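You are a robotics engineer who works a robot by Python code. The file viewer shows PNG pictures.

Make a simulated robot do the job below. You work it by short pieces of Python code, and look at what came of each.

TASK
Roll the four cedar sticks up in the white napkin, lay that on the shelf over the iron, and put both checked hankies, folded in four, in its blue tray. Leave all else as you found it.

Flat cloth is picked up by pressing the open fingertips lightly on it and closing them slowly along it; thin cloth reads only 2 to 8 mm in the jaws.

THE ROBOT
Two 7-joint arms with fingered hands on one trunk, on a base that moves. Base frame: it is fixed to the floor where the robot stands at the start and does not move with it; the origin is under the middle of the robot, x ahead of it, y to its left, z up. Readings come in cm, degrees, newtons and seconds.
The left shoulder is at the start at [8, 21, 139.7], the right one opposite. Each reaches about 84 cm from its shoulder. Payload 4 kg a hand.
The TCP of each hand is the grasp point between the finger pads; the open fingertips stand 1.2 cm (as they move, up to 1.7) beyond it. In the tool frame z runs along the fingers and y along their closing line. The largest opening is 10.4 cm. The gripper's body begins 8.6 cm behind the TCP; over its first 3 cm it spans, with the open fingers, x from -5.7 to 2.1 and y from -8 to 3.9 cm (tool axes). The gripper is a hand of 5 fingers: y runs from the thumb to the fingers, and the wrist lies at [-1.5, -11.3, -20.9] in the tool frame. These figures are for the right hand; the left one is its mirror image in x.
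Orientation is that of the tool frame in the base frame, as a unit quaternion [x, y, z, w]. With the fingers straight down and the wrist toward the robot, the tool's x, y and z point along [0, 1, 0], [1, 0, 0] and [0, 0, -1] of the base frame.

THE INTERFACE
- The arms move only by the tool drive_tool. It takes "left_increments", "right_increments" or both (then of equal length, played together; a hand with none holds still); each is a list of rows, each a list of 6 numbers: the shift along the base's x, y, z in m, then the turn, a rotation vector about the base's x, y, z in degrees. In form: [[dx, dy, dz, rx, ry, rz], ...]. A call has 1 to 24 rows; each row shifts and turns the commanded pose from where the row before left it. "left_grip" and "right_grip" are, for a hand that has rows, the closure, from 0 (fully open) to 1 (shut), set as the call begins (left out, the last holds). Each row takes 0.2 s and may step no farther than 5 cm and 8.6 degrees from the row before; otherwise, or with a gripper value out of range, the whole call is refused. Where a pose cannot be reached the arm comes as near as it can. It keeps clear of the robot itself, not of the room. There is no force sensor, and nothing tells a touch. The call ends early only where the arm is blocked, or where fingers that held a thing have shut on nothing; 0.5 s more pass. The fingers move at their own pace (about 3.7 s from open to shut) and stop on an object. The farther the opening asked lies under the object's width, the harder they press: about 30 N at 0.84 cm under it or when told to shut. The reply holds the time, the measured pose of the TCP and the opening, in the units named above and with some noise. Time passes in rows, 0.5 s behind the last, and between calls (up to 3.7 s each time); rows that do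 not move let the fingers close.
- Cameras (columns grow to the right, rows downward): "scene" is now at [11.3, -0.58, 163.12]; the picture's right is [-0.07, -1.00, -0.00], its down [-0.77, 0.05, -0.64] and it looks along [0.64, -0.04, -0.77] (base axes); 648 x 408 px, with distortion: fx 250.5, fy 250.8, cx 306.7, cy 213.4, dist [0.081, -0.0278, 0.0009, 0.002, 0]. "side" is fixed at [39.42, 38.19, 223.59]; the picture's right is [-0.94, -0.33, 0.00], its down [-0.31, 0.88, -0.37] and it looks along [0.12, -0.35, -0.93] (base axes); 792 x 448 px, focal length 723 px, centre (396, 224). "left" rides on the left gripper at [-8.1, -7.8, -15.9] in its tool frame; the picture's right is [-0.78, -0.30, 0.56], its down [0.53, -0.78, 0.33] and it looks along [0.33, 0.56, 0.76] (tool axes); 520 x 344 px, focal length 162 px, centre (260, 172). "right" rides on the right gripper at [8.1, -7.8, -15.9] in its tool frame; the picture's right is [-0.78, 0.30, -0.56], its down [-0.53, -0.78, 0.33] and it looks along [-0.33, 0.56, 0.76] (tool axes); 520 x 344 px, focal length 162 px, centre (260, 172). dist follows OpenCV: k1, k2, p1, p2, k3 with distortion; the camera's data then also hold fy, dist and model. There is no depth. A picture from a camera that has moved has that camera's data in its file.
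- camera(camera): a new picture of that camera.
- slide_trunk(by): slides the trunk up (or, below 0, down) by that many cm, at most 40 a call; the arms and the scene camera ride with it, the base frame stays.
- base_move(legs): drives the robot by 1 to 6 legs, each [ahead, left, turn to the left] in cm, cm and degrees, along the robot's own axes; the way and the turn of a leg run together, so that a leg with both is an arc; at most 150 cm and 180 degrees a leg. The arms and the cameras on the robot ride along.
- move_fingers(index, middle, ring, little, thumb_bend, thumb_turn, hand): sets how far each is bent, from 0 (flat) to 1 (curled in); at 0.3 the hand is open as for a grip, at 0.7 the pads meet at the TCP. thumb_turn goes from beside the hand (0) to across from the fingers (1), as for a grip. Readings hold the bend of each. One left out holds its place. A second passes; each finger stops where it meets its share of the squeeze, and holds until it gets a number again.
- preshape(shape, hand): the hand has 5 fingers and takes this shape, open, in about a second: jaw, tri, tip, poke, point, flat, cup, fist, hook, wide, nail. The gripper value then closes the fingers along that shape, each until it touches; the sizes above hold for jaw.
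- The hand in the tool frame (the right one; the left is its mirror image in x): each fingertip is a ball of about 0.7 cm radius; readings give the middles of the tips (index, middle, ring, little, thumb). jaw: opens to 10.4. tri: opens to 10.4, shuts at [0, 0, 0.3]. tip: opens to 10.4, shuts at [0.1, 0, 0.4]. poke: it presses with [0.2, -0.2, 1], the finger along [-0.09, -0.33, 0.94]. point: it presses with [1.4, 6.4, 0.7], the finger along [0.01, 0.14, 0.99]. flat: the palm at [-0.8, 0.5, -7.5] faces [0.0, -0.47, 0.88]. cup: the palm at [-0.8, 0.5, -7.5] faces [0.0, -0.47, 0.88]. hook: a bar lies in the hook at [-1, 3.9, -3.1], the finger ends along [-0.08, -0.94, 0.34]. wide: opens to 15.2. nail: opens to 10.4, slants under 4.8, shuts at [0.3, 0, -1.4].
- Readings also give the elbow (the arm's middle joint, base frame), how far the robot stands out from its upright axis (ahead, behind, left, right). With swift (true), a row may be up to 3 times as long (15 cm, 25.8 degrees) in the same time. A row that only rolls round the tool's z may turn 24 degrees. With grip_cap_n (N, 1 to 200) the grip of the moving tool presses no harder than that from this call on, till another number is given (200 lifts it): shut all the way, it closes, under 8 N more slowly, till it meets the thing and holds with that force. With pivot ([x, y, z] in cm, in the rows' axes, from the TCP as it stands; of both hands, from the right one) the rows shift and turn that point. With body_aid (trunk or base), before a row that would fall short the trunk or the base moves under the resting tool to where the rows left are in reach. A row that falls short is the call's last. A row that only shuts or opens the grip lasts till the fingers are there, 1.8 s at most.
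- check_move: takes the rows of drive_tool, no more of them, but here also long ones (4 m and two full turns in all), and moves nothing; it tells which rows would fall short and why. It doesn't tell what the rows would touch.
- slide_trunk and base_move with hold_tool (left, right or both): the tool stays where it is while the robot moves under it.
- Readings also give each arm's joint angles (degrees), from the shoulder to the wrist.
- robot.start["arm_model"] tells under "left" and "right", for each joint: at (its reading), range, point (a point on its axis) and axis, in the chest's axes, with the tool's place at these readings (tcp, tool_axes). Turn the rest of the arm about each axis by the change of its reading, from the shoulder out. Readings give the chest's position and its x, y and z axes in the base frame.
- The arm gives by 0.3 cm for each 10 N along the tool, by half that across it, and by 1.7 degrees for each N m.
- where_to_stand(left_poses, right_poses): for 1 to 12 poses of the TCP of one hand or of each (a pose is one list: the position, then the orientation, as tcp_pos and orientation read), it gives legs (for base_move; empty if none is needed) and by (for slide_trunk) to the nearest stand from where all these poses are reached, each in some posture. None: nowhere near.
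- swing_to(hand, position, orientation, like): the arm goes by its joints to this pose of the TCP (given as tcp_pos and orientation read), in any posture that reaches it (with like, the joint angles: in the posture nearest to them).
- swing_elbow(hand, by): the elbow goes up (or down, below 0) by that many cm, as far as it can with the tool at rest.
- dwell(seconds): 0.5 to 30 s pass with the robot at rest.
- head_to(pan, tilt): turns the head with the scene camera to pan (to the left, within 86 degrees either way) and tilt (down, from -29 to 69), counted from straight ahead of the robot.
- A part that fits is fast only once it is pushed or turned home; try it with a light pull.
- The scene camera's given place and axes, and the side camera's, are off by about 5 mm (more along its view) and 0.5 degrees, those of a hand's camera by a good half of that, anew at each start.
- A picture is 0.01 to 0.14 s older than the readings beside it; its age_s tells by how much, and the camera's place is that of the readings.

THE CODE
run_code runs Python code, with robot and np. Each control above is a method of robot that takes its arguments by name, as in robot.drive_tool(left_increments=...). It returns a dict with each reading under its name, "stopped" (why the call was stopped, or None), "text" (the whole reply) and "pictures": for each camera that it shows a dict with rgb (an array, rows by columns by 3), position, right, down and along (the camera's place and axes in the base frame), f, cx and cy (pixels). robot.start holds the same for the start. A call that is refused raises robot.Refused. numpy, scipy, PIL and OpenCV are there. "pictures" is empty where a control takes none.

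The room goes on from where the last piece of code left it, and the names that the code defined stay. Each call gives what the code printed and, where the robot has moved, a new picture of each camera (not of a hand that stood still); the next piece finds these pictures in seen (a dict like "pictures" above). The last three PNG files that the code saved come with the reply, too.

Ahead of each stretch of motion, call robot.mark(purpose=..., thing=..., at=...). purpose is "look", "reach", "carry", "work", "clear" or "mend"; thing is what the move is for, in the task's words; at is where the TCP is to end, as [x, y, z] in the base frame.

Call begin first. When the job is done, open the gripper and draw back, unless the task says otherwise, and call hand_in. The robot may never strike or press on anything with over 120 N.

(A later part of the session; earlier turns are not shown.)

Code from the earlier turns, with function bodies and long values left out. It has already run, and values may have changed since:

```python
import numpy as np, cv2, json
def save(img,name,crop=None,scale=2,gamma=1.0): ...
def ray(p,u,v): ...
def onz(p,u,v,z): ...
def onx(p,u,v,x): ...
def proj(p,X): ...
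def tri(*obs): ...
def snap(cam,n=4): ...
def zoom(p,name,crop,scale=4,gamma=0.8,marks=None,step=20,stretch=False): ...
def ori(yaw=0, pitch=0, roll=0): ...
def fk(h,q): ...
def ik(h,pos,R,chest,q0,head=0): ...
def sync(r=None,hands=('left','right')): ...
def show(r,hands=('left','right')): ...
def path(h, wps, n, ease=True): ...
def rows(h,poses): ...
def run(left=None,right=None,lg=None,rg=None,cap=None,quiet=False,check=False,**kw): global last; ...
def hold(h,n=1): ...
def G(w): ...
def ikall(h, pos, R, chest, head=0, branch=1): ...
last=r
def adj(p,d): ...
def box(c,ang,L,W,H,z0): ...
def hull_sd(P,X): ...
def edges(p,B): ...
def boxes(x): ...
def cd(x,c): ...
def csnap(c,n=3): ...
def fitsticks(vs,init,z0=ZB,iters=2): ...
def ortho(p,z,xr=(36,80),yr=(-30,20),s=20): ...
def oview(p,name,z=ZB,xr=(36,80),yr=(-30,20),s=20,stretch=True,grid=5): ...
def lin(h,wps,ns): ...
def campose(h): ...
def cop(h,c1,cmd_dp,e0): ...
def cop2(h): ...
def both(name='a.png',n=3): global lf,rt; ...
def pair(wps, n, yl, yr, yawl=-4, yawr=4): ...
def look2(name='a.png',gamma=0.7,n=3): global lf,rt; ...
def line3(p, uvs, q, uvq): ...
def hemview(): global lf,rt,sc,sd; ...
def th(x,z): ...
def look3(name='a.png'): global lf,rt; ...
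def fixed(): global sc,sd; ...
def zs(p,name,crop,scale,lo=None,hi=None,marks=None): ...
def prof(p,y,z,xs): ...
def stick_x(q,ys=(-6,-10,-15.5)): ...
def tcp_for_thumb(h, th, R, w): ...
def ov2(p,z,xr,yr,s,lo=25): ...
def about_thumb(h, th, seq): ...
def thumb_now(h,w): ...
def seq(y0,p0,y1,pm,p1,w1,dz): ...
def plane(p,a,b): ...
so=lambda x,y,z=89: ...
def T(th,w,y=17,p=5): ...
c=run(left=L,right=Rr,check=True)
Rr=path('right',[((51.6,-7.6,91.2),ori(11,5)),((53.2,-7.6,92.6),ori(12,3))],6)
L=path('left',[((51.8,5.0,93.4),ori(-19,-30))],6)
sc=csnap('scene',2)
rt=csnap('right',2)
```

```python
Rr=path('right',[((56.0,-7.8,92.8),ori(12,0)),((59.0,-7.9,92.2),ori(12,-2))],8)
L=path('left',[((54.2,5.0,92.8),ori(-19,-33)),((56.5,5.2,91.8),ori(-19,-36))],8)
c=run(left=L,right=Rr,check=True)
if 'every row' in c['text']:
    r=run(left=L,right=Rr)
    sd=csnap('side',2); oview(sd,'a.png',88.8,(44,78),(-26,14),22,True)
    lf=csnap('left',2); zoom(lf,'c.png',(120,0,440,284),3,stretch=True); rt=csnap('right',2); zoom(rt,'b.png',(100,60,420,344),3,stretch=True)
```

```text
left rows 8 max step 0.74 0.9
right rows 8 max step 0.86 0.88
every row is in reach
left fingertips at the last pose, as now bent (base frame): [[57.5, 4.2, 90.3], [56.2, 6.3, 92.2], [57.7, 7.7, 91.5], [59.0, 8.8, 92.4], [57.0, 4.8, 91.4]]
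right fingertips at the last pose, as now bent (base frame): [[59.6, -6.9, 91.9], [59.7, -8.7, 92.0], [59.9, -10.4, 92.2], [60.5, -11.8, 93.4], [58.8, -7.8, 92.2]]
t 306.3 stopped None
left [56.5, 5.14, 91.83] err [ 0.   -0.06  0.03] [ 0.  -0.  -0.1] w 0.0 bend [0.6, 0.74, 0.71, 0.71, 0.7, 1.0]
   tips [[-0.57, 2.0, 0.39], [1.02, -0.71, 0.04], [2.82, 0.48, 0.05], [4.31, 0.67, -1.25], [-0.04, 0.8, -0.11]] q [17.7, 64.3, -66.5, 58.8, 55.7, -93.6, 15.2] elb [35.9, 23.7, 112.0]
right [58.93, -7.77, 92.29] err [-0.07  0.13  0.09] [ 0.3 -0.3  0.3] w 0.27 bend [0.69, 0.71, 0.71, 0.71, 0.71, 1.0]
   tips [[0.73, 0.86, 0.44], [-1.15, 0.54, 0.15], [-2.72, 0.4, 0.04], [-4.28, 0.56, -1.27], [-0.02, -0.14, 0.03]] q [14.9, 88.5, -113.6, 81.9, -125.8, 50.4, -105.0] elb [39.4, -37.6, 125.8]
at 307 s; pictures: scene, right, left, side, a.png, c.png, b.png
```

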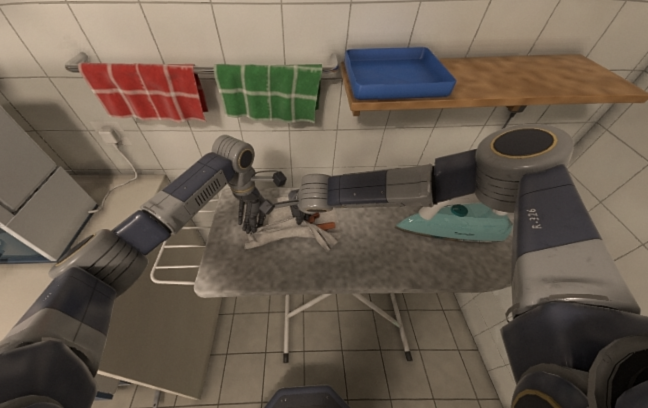

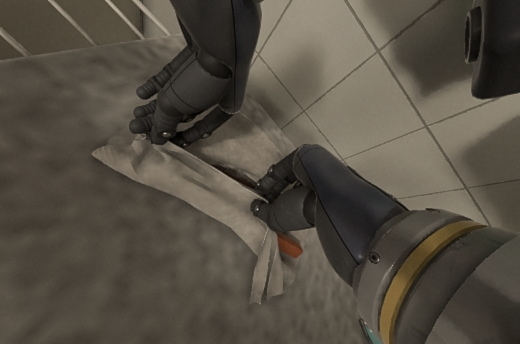

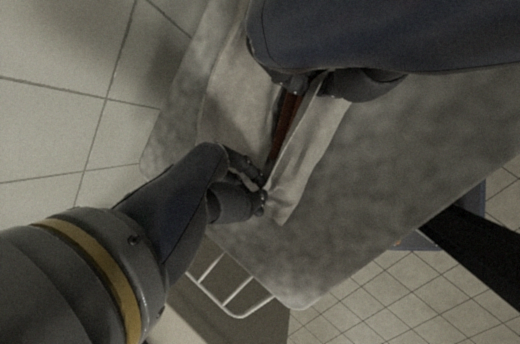

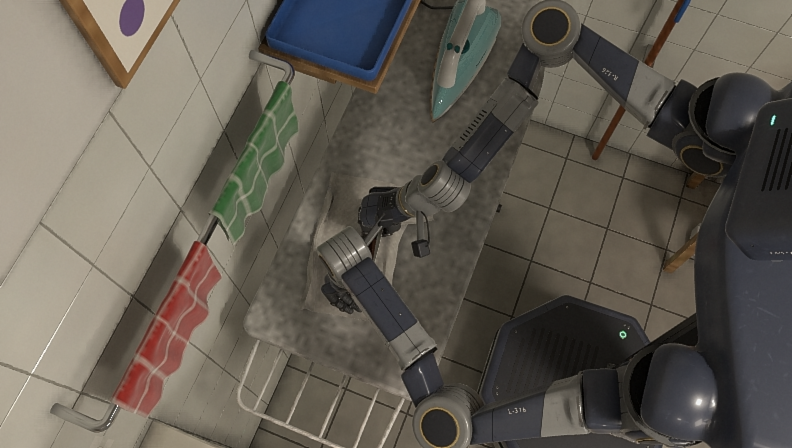

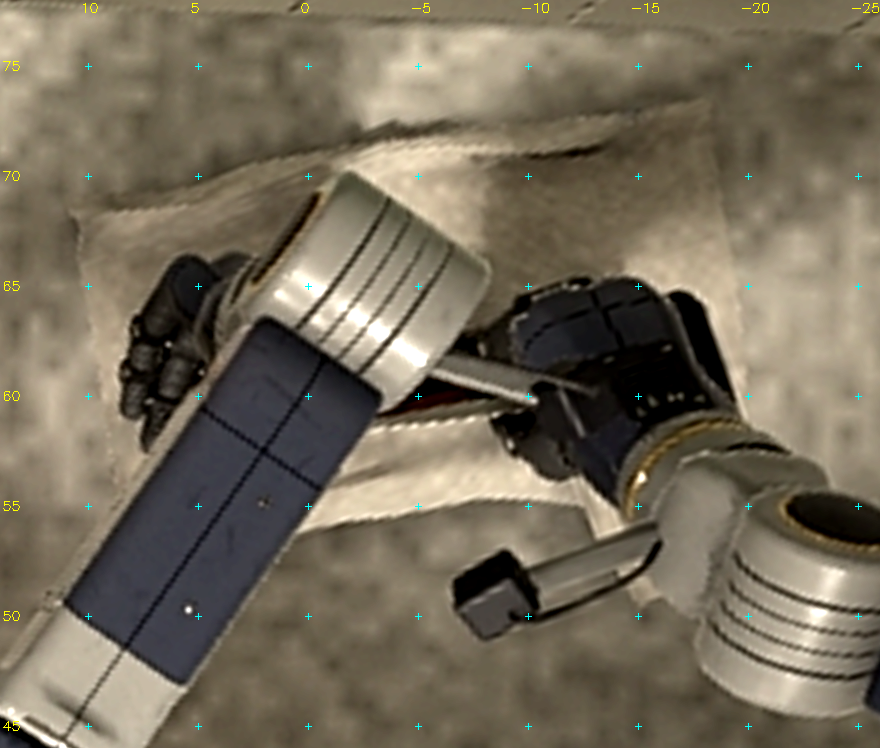

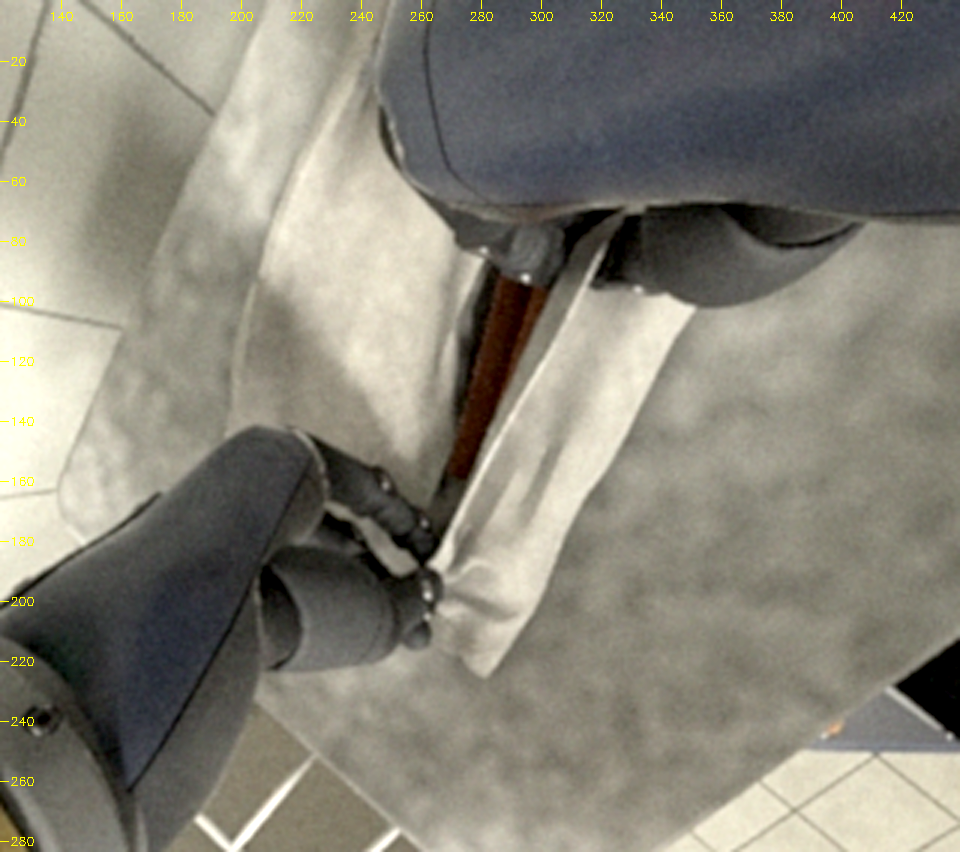

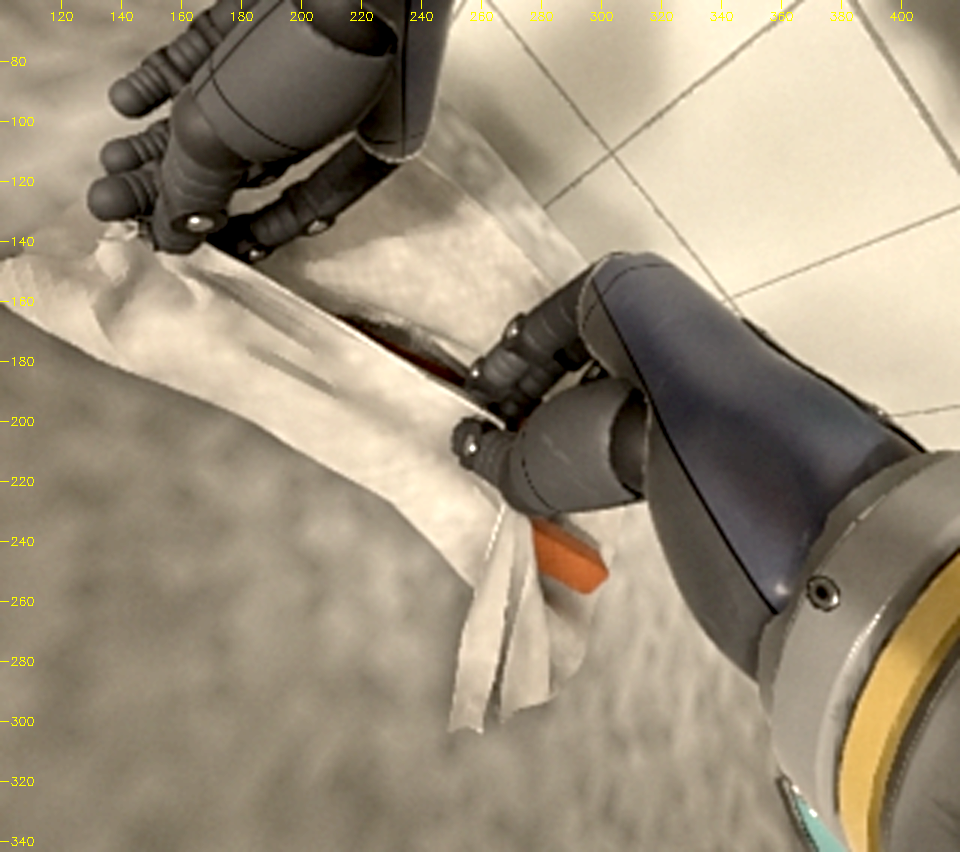

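```python
Rr=path('right',[((60.4,-7.6,92.35),ori(12,0)),((61.9,-7.6,92.3),ori(11,0)),((61.0,-8.8,94.3),ori(6,0)),((57.5,-12.3,95.0),ori(-8,0)),((54.3,-13.8,94.0),ori(-22,0))],[4,3,3,4,4])
L=path('left',[(None,None),((56.6,5.2,91.8),ori(0,-36))],[8,10])
c=run(left=L,right=Rr,check=True)
if 'every row' in c['text']:
    robot.mark(purpose='reach',thing='white napkin: near right corner',at=[53.3,-13.8,89.6])
    r=run(left=L,right=Rr,rg=G(3.3))
    sc=csnap('scene',2); zoom(sc,'a.png',(220,170,380,300),7,stretch=True)
    lf=csnap('left',2); zoom(lf,'c.png',(200,0,520,284),3,stretch=True); rt=csnap('right',2); zoom(rt,'b.png',(60,60,380,344),3,stretch=True)
```

```text
left rows 18 max step 0.02 1.9
right rows 18 max step 1.43 3.5
every row is in reach
left fingertips at the last pose, as now bent (base frame): [[57.9, 4.6, 90.3], [56.0, 6.2, 92.2], [56.9, 8.0, 91.5], [57.8, 9.5, 92.4], [57.2, 5.1, 91.4]]
right fingertips at the last pose, as now bent (base frame): [[55.2, -13.5, 93.6], [54.4, -15.0, 93.7], [53.5, -16.4, 94.0], [53.1, -17.8, 95.2], [53.9, -13.6, 93.8]]
t 310.9 stopped None
left [56.54, 5.17, 91.82] err [-0.06 -0.03  0.02] [-0.1 -0.  -0.1] w 0.0 bend [0.6, 0.74, 0.71, 0.71, 0.7, 1.0]
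   tips [[-0.57, 2.0, 0.39], [1.02, -0.71, 0.04], [2.82, 0.48, 0.05], [4.31, 0.67, -1.25], [-0.04, 0.8, -0.11]] q [19.4, 63.1, -65.1, 60.3, 53.9, -94.9, 33.1] elb [35.3, 24.4, 111.4]
right [54.23, -13.75, 94.08] err [-0.07  0.05  0.08] [ 0.1 -0.3  0.1] w 3.16 bend [0.57, 0.57, 0.58, 0.57, 0.57, 1.0]
   tips [[0.61, 2.23, 0.37], [-1.23, 2.35, 0.43], [-2.74, 2.47, -0.01], [-4.34, 2.6, -1.15], [0.01, -2.47, 0.25]] q [16.8, 89.9, -112.3, 94.9, -129.8, 78.3, -68.2] elb [39.0, -38.6, 126.4]
at 311 s; pictures: scene, right, left, side, a.png, c.png, b.png
```

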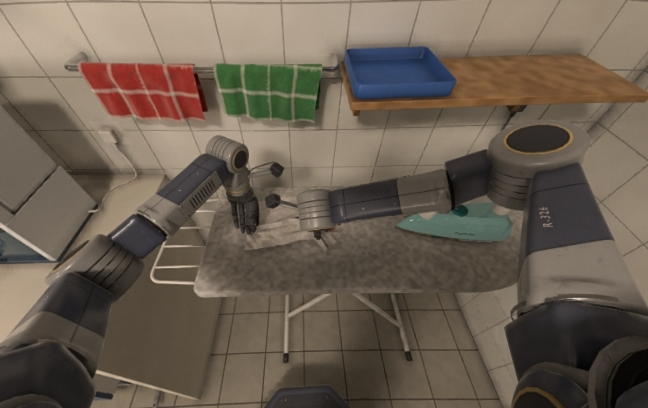

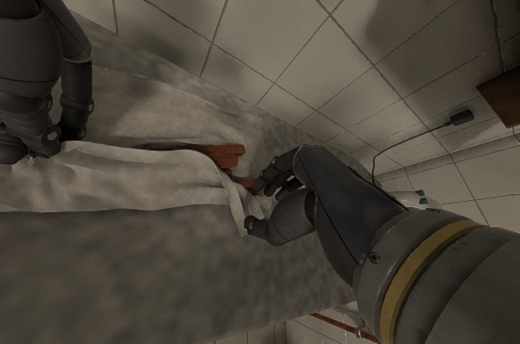

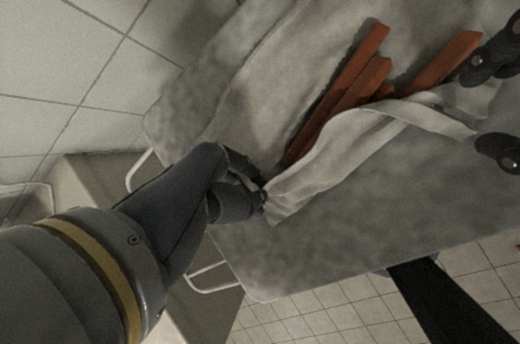

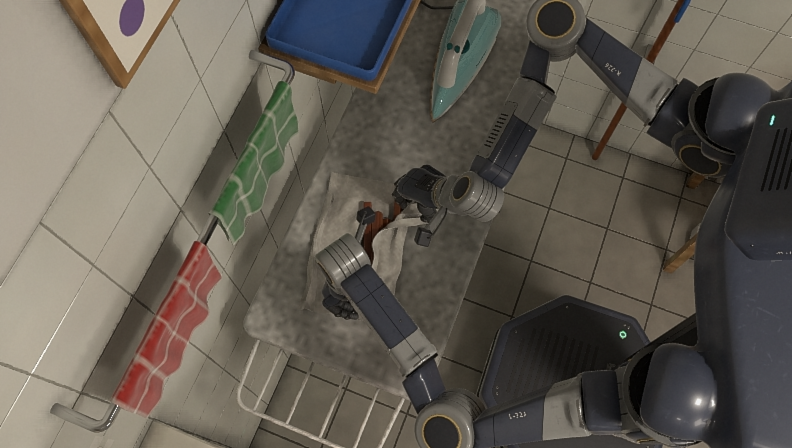

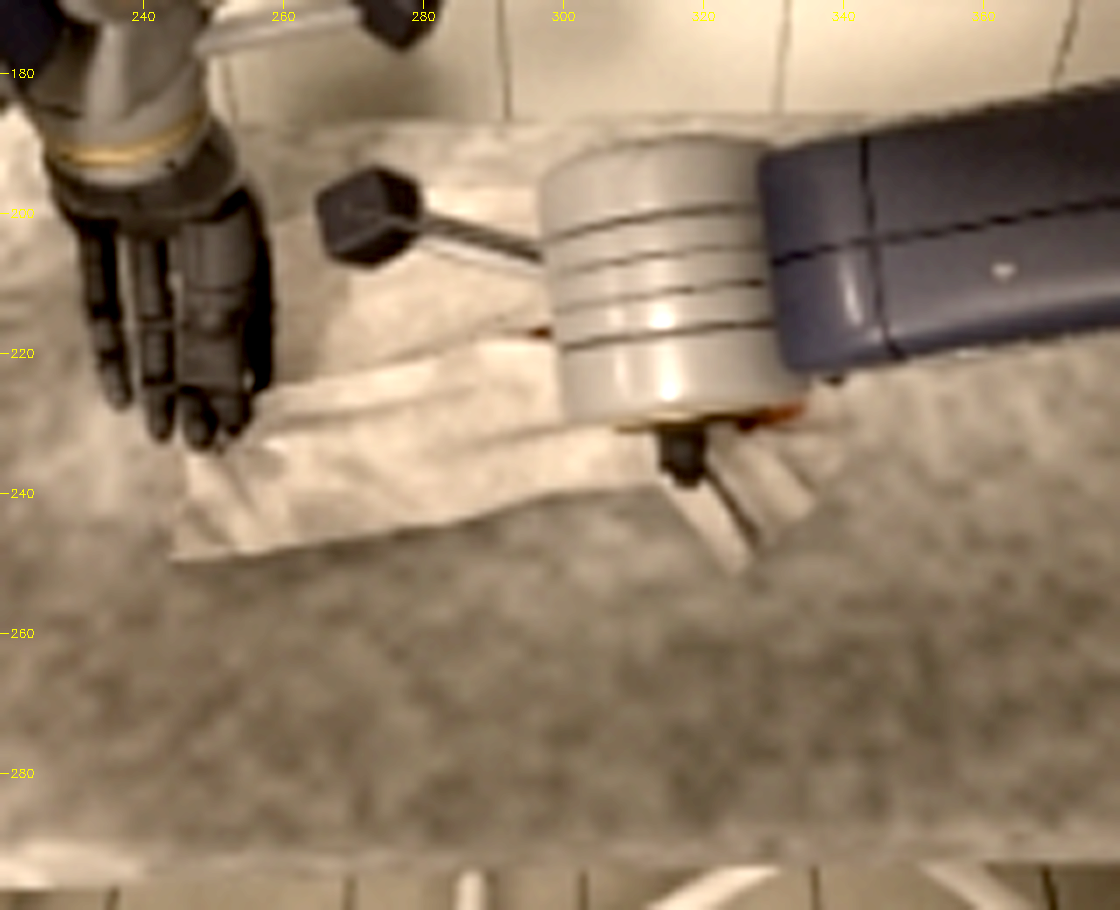

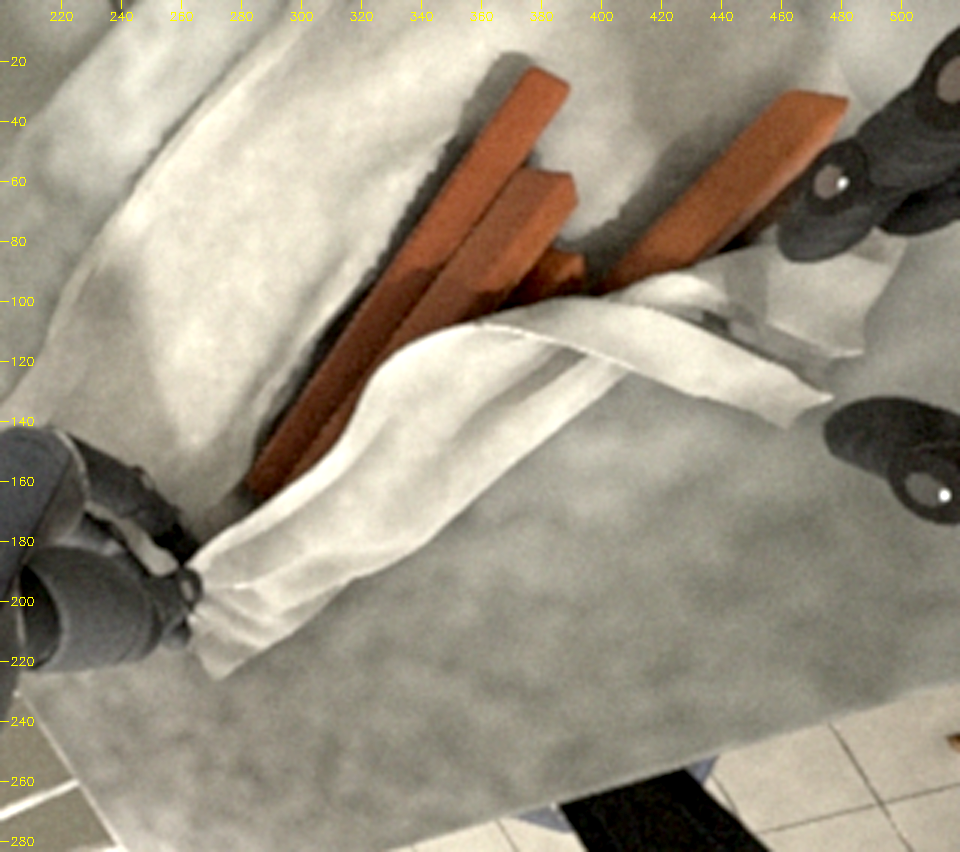

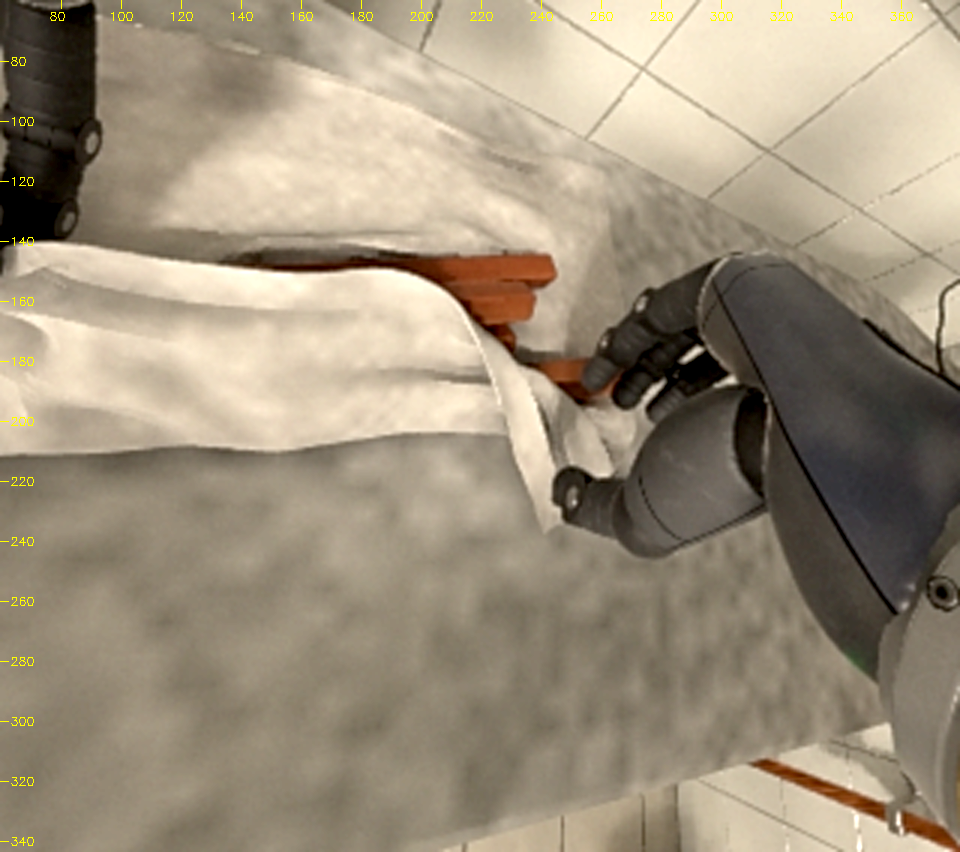

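```python
sd=csnap('side',4); oview(sd,'a.png',89,(46,70),(-24,0),36,True,2)
print('D',tri((lf,389,29),(rt,244.5,152)),'C',tri((lf,391,65),(rt,237.5,164)),'B',tri((lf,394,87),(rt,231,174)))
for nm,uv in (('A far top',(464,30)),('A near top',(482,33)),('edge',(481,20)),('edge2',(500,85)),('edge3',(487,117)),('crest end',(476,132)),('corner',(462,142))):
    print(nm,onz(lf,*uv,88.3).round(1),onz(lf,*uv,89.5).round(1))
print('corner',tri((lf,462,142),(rt,242,237),(sc,324.6,251.7)))
print('edge pts',line3(lf,[(360,107.5),(390,116),(410,123),(440,133)],rt,[(220,178),(234,216)]))
print(r['time'])
```

```text
D (array([ 63.56, -14.33,  89.29]), [0.01, 0.01]) C (array([ 60.7 , -12.78,  89.84]), [0.11, 0.11]) B (array([ 58.84, -11.89,  89.91]), [0.01, 0.01])
A far top [ 59.5 -19.   88.3] [ 59.5 -18.1  89.5]
A near top [ 58.4 -19.8  88.3] [ 58.4 -18.8  89.5]
edge [ 59.4 -20.2  88.3] [ 59.4 -19.2  89.5]
edge2 [ 53.6 -18.9  88.3] [ 53.9 -18.   89.5]
edge3 [ 51.6 -17.   88.3] [ 52.  -16.2  89.5]
crest end [ 50.8 -15.8  88.3] [ 51.3 -15.   89.5]
corner [ 50.5 -14.5  88.3] [ 51.  -13.9  89.5]
corner (array([ 50.43, -14.83,  88.02]), [0.14, 0.07, 0.07])
edge pts [array([59.14, -7.39, 94.26]), array([57.06, -9.39, 92.38]), array([ 55.47, -10.64,  91.45]), array([ 52.84, -12.81,  89.72])]
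310.9
at 311 s; pictures: a.png
```

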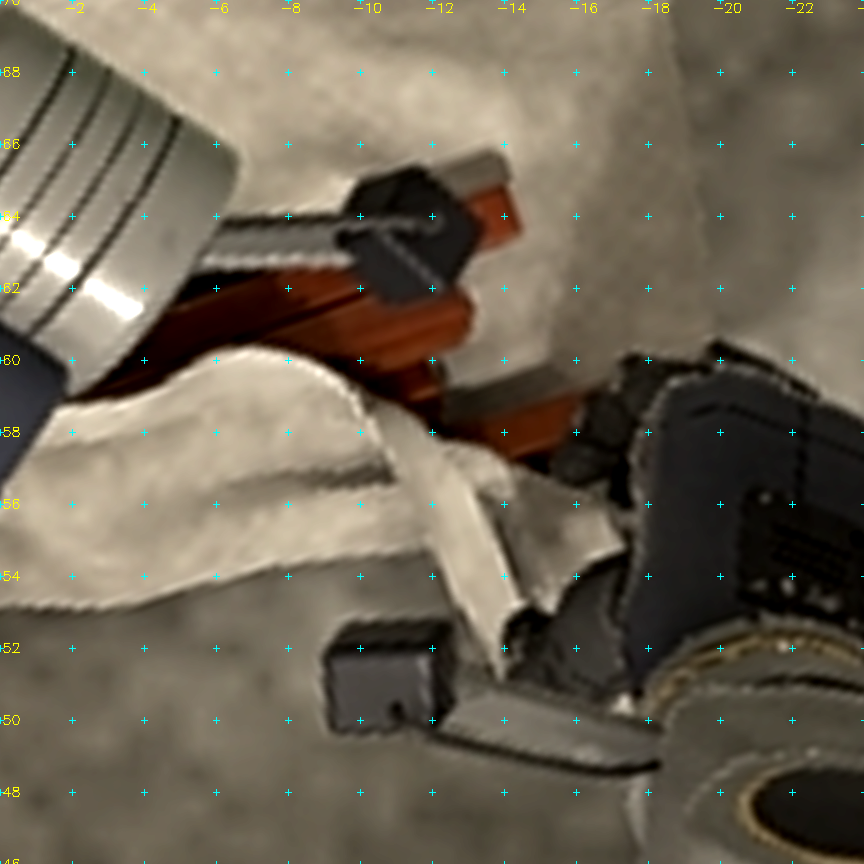

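```python
robot.mark(purpose='mend',thing='cedar sticks: uncover to tidy the heap',at=[51,5.4,93.6])
L=path('left',[((54.5,5.3,93.4),None),((50.8,5.6,93.6),ori(0,-40))],6)
c=run(left=L,check=True)
r=run(left=L)
lf=csnap('left',4); zoom(lf,'c.png',(200,0,520,284),3,stretch=True); rt=csnap('right',3); zoom(rt,'b.png',(20,60,340,344),3,stretch=True)
sd=csnap('side',3); oview(sd,'a.png',89,(44,78),(-26,14),22,True)
```

```text
left rows 6 max step 1.19 1.34
every row is in reach
left fingertips at the last pose, as now bent (base frame): [[52.0, 5.0, 92.0], [50.2, 6.6, 94.1], [51.1, 8.4, 93.3], [52.0, 9.9, 94.1], [51.4, 5.5, 93.2]]
t 312.3 stopped None
left [50.79, 5.61, 93.65] err [-0.01  0.01  0.05] [ 0.1 -0.1  0. ] w 0.0 bend [0.6, 0.74, 0.71, 0.71, 0.7, 1.0]
   tips [[-0.57, 2.0, 0.39], [1.02, -0.71, 0.04], [2.82, 0.48, 0.05], [4.31, 0.67, -1.25], [-0.04, 0.8, -0.11]] q [25.5, 60.2, -66.5, 74.1, 56.0, -103.5, 39.1] elb [33.4, 26.6, 110.1]
at 312 s; pictures: scene, left, side, c.png, b.png, a.png
```

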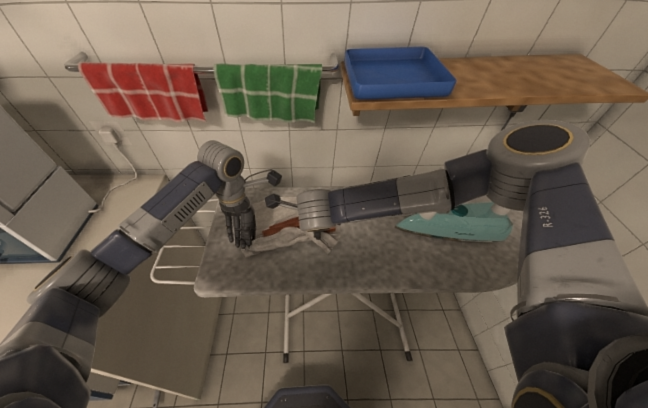

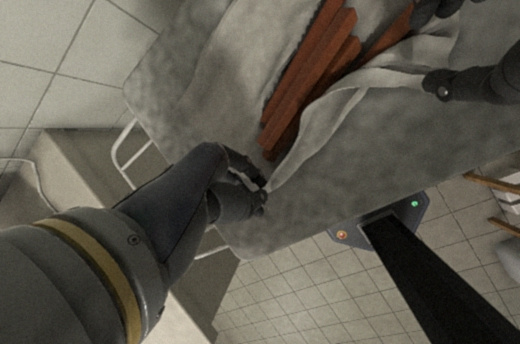

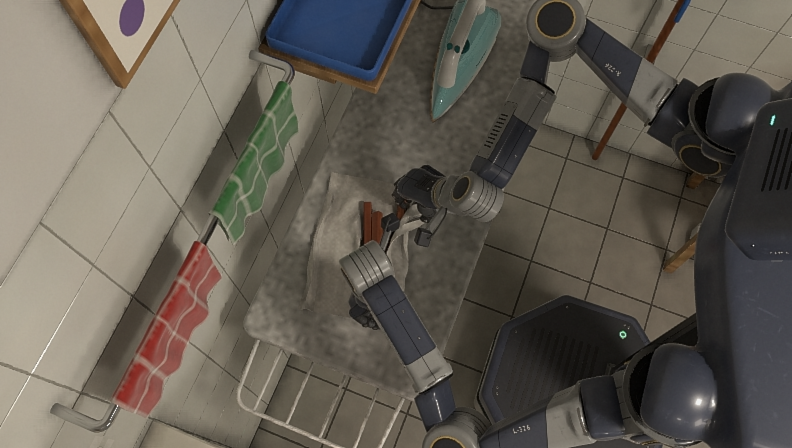

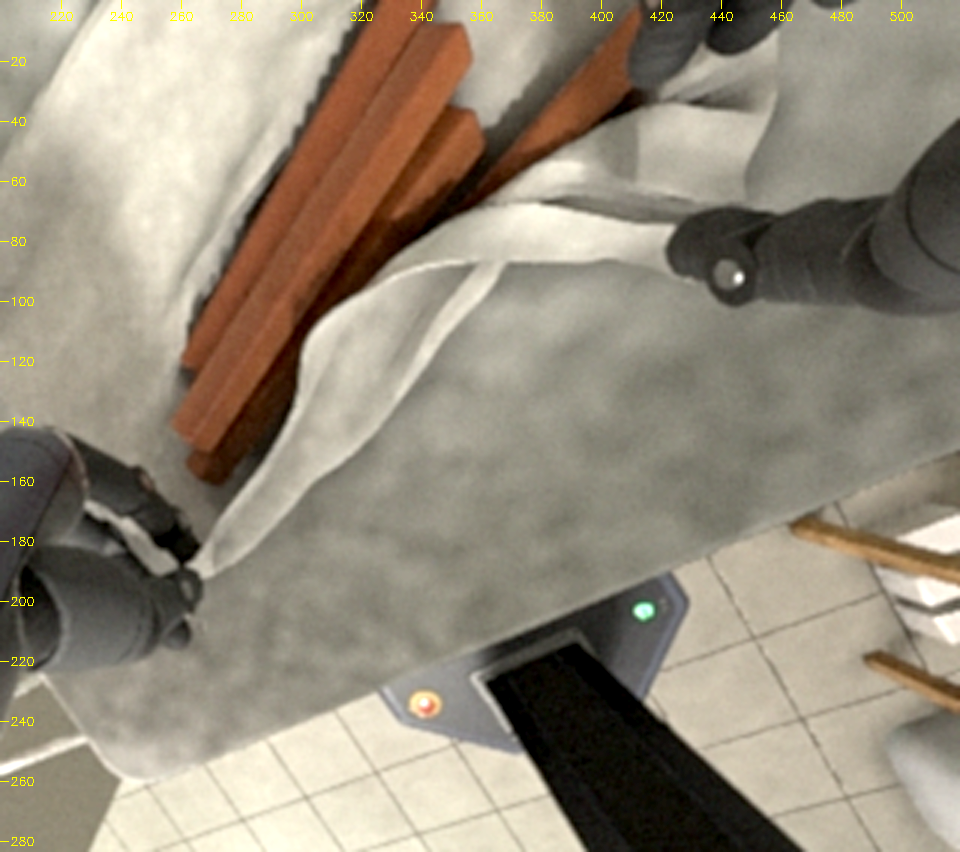

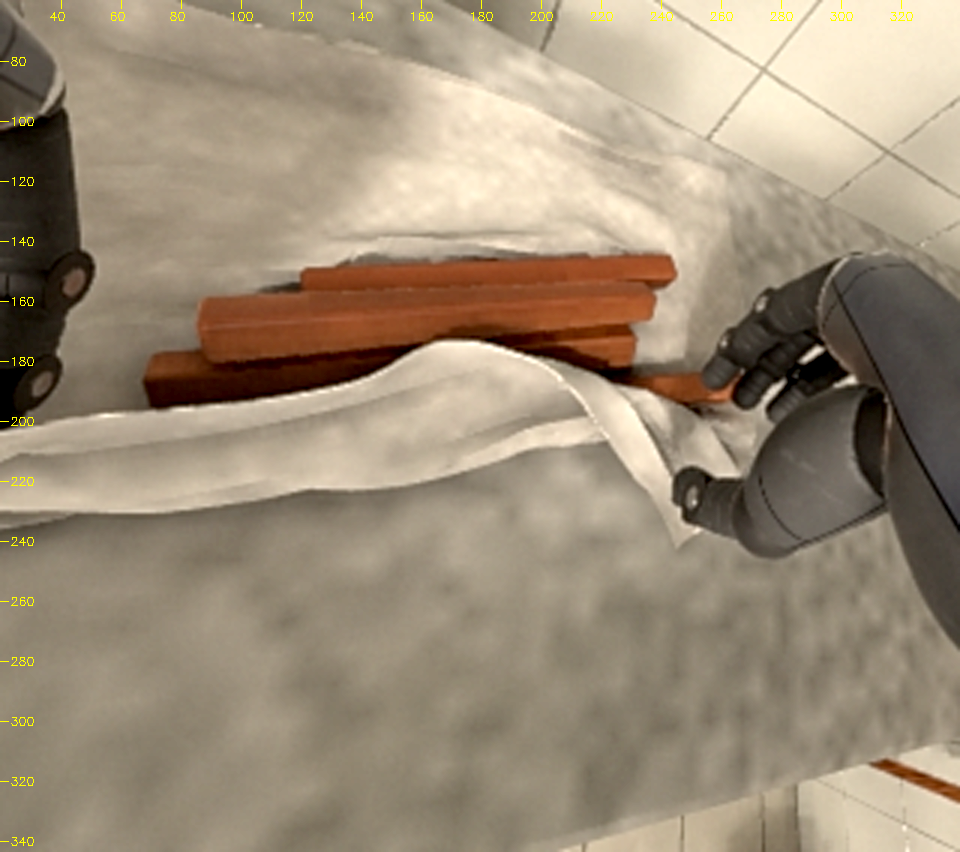

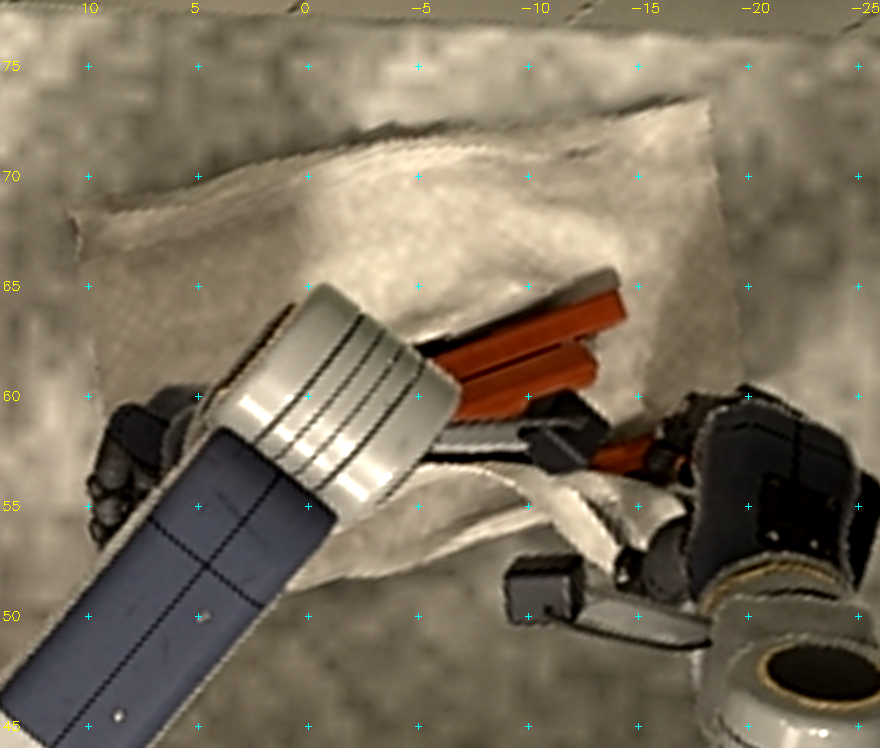

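```python
show(last)
lf=csnap('left',8); rt=csnap('right',8); sd=csnap('side',6); sc=csnap('scene',4)
zoom(lf,'a.png',(240,0,440,180),6,stretch=True,gamma=.7,step=10)
zoom(rt,'b.png',(55,125,285,225),6,stretch=True,gamma=.7,step=10)
zoom(sc,'c.png',(235,195,350,265),10,stretch=True,step=10)
```

```text
t 312.3 stopped None
left [50.79, 5.61, 93.65] err [-0.01  0.01  0.05] [ 0.1 -0.1  0. ] w 0.0 bend [0.6, 0.74, 0.71, 0.71, 0.7, 1.0]
   tips [[-0.57, 2.0, 0.39], [1.02, -0.71, 0.04], [2.82, 0.48, 0.05], [4.31, 0.67, -1.25], [-0.04, 0.8, -0.11]] q [25.5, 60.2, -66.5, 74.1, 56.0, -103.5, 39.1] elb [33.4, 26.6, 110.1]
right [54.24, -13.72, 94.1] err [-0.06  0.08  0.1 ] [ 0.  -0.3  0.2] w 3.16 bend [0.57, 0.57, 0.58, 0.57, 0.57, 1.0]
   tips [[0.61, 2.23, 0.37], [-1.23, 2.35, 0.43], [-2.74, 2.47, -0.01], [-4.34, 2.6, -1.15], [0.01, -2.47, 0.25]] q [16.8, 89.8, -112.3, 94.8, -129.8, 78.2, -68.3] elb [39.0, -38.6, 126.4]
at 312 s; pictures: a.png, b.png, c.png
```

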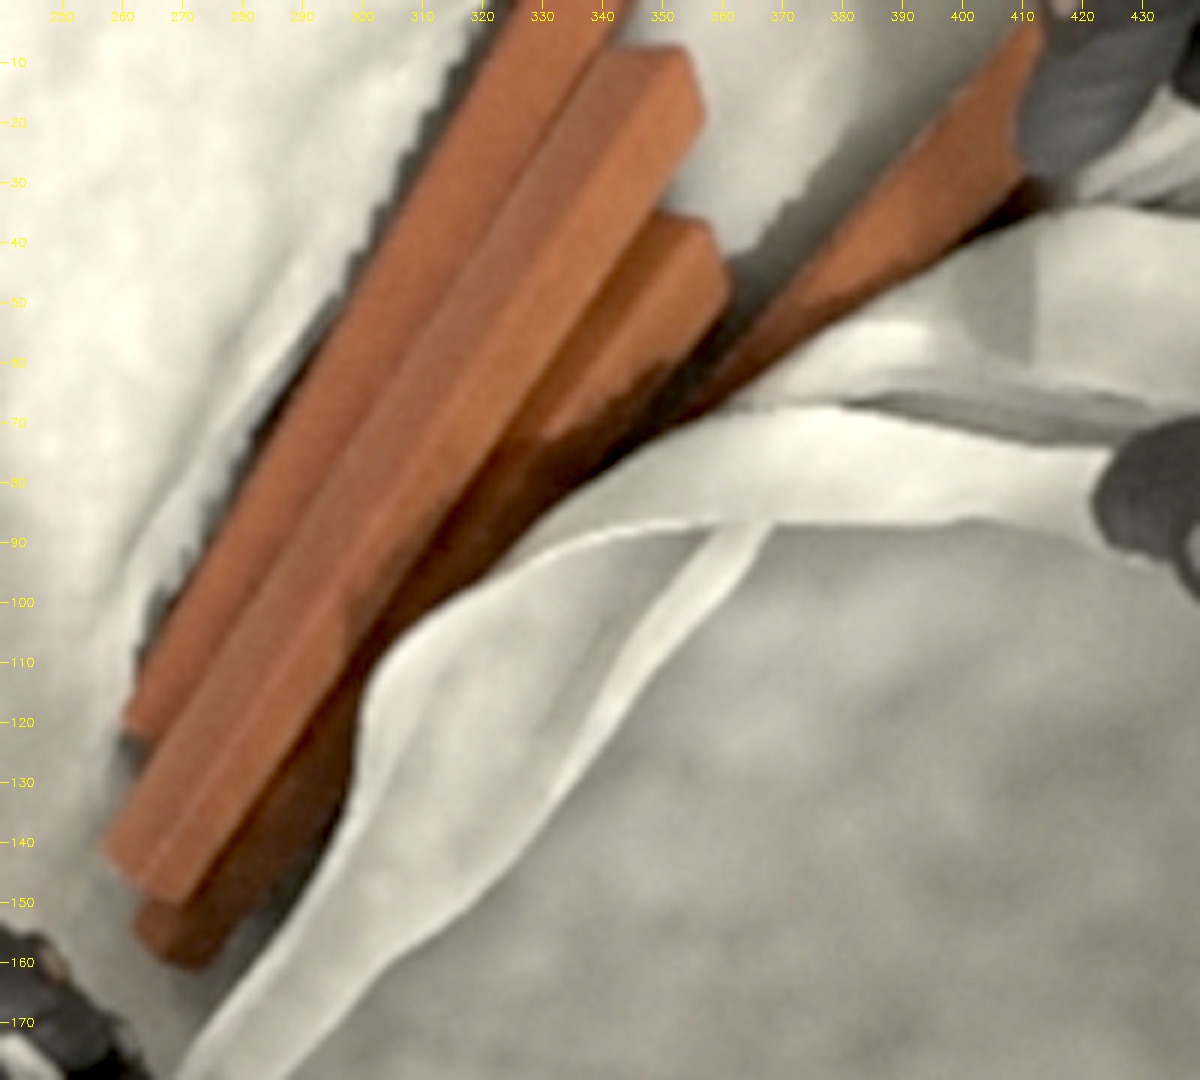

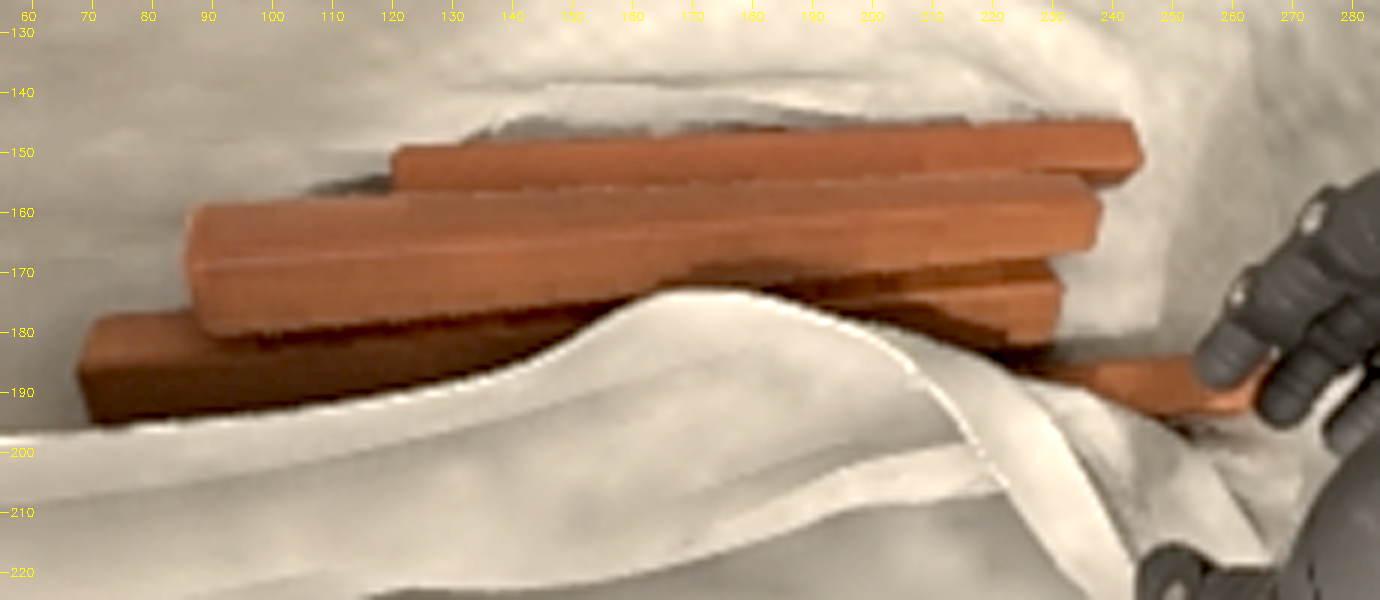

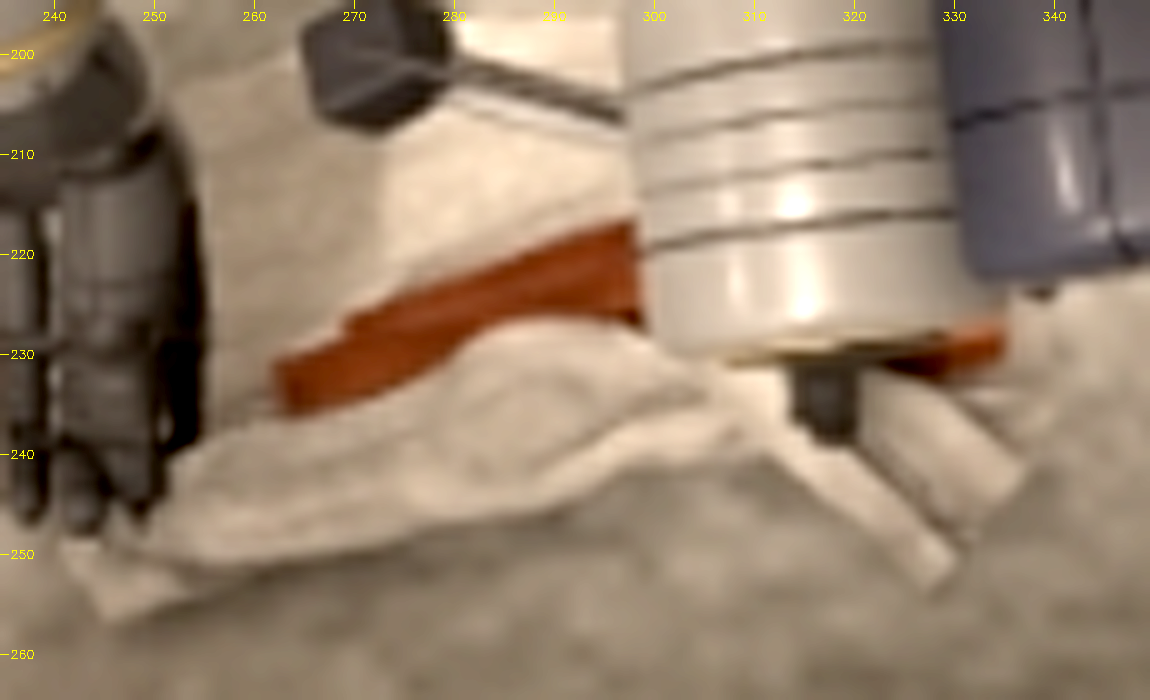

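```python
for nm,a,b in (('C L far',(257,140.5),(88,159)),('C L ridge',(263.5,146),(85.5,169)),('C L near',(269,150.5),(90,181)),
 ('C R far',(340,7),(235,153.7)),('C R ridge',(353.5,7.5),(238.3,157.5)),('C R near',(357.5,19),(236.5,166)),
 ('B L far',(262,154.5),(70.5,177.5)),('B L ridge',(267,160),(68,186)),('B L near',(273.5,161),(70,195)),
 ('B R far',(348,35),(229,168)),('B R ridge',(357.5,36.5),(231.5,171.5)),('B R near',(361,48),(230.5,182)),
 ('D L far',(260,121),(121,149))):
    print(nm,tri((lf,*a),(rt,*b)))
print('D R',onz(rt,243,144.5,89.5).round(1),onz(rt,245,151.5,89.5).round(1),'D L',onz(rt,121,149,89.5).round(1),onz(lf,260,121,89.5).round(1))
print('A',onz(lf,411,4,89.5).round(1),onz(lf,370,52,89.5).round(1),onz(lf,409,29,89.5).round(1),onz(sc,335,326-100,89.5).round(1),onz(sc,335,330-100,88.4).round(1))
```

```text
C L far (array([57.05,  2.59, 90.44]), [0.05, 0.05])
C L ridge (array([55.96,  2.3 , 90.77]), [0.02, 0.02])
C L near (array([55.13,  2.07, 90.02]), [0.14, 0.14])
C R far (array([ 62.58, -12.36,  89.46]), [0.16, 0.16])
C R ridge (array([ 61.1 , -12.28,  91.15]), [0.05, 0.05])
C R near (array([ 60.46, -12.78,  89.64]), [0.02, 0.02])
B L far (array([55.24,  3.27, 89.95]), [0.04, 0.04])
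B L ridge (array([54.28,  2.94, 90.73]), [0.05, 0.05])
B L near (array([53.65,  2.55, 90.4 ]), [0.1, 0.1])
B R far (array([ 59.94, -11.61,  89.41]), [0.08, 0.08])
B R ridge (array([ 58.97, -11.64,  90.51]), [0.02, 0.02])
B R near (array([ 58.22, -12.44,  88.31]), [0.09, 0.09])
D L far (array([58.69,  0.71, 90.57]), [0.15, 0.15])
D R [ 64.8 -13.9  89.5] [ 63.6 -14.3  89.5] D L [59.2  0.8 89.5] [58.9  1.  89.5]
A [ 58.3 -16.7  89.5] [ 57.1 -12.3  89.5] [ 56.6 -15.7  89.5] [ 58.1 -18.7  89.5] [ 57.5 -18.7  88.4]
at 312 s; pictures: none, as the robot has not moved
```

```python
RI=ori(15,-18)
def I(p,R=RI): return (np.array(p,float)-R.apply([0.61,2.23,0.37]),R)
Rr=path('right',[I((58.2,-19.0,93.0),ori(4,-12)),I((58.65,-20.7,90.4)),I((58.5,-20.2,89.1)),I((57.25,-15.6,89.1))],[5,3,2,7])
c=run(right=Rr,check=True)
if 'every row' in c['text']:
    robot.mark(purpose='mend',thing='cedar stick: push it in flush',at=[float(v) for v in Rr[-1][0]])
    r=run(right=Rr)
    lf=csnap('left',3); zoom(lf,'c.png',(200,0,520,284),3,stretch=True); rt=csnap('right',3); zoom(rt,'b.png',(60,40,380,324),3,stretch=True)
    sd=csnap('side',3); oview(sd,'a.png',89,(44,78),(-26,14),22,True)
```

```text
right rows 17 max step 1.51 5.72
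every row is in reach
right fingertips at the last pose, as now bent (base frame): [[57.2, -15.6, 89.1], [57.7, -17.2, 89.1], [58.3, -18.7, 89.4], [59.3, -20.1, 90.5], [53.1, -17.3, 90.6]]
t 316.3 stopped None
right [55.39, -16.7, 90.2] err [-0.08  0.01  0.06] [ 0.1 -0.1  0. ] w 3.16 bend [0.57, 0.57, 0.58, 0.57, 0.57, 1.0]
   tips [[0.61, 2.23, 0.37], [-1.23, 2.35, 0.43], [-2.74, 2.47, -0.01], [-4.34, 2.6, -1.15], [0.01, -2.47, 0.25]] q [26.0, 88.5, -113.3, 81.1, -103.3, 52.8, -132.3] elb [37.0, -42.9, 125.7]
at 316 s; pictures: scene, right, side, c.png, b.png, a.png
```

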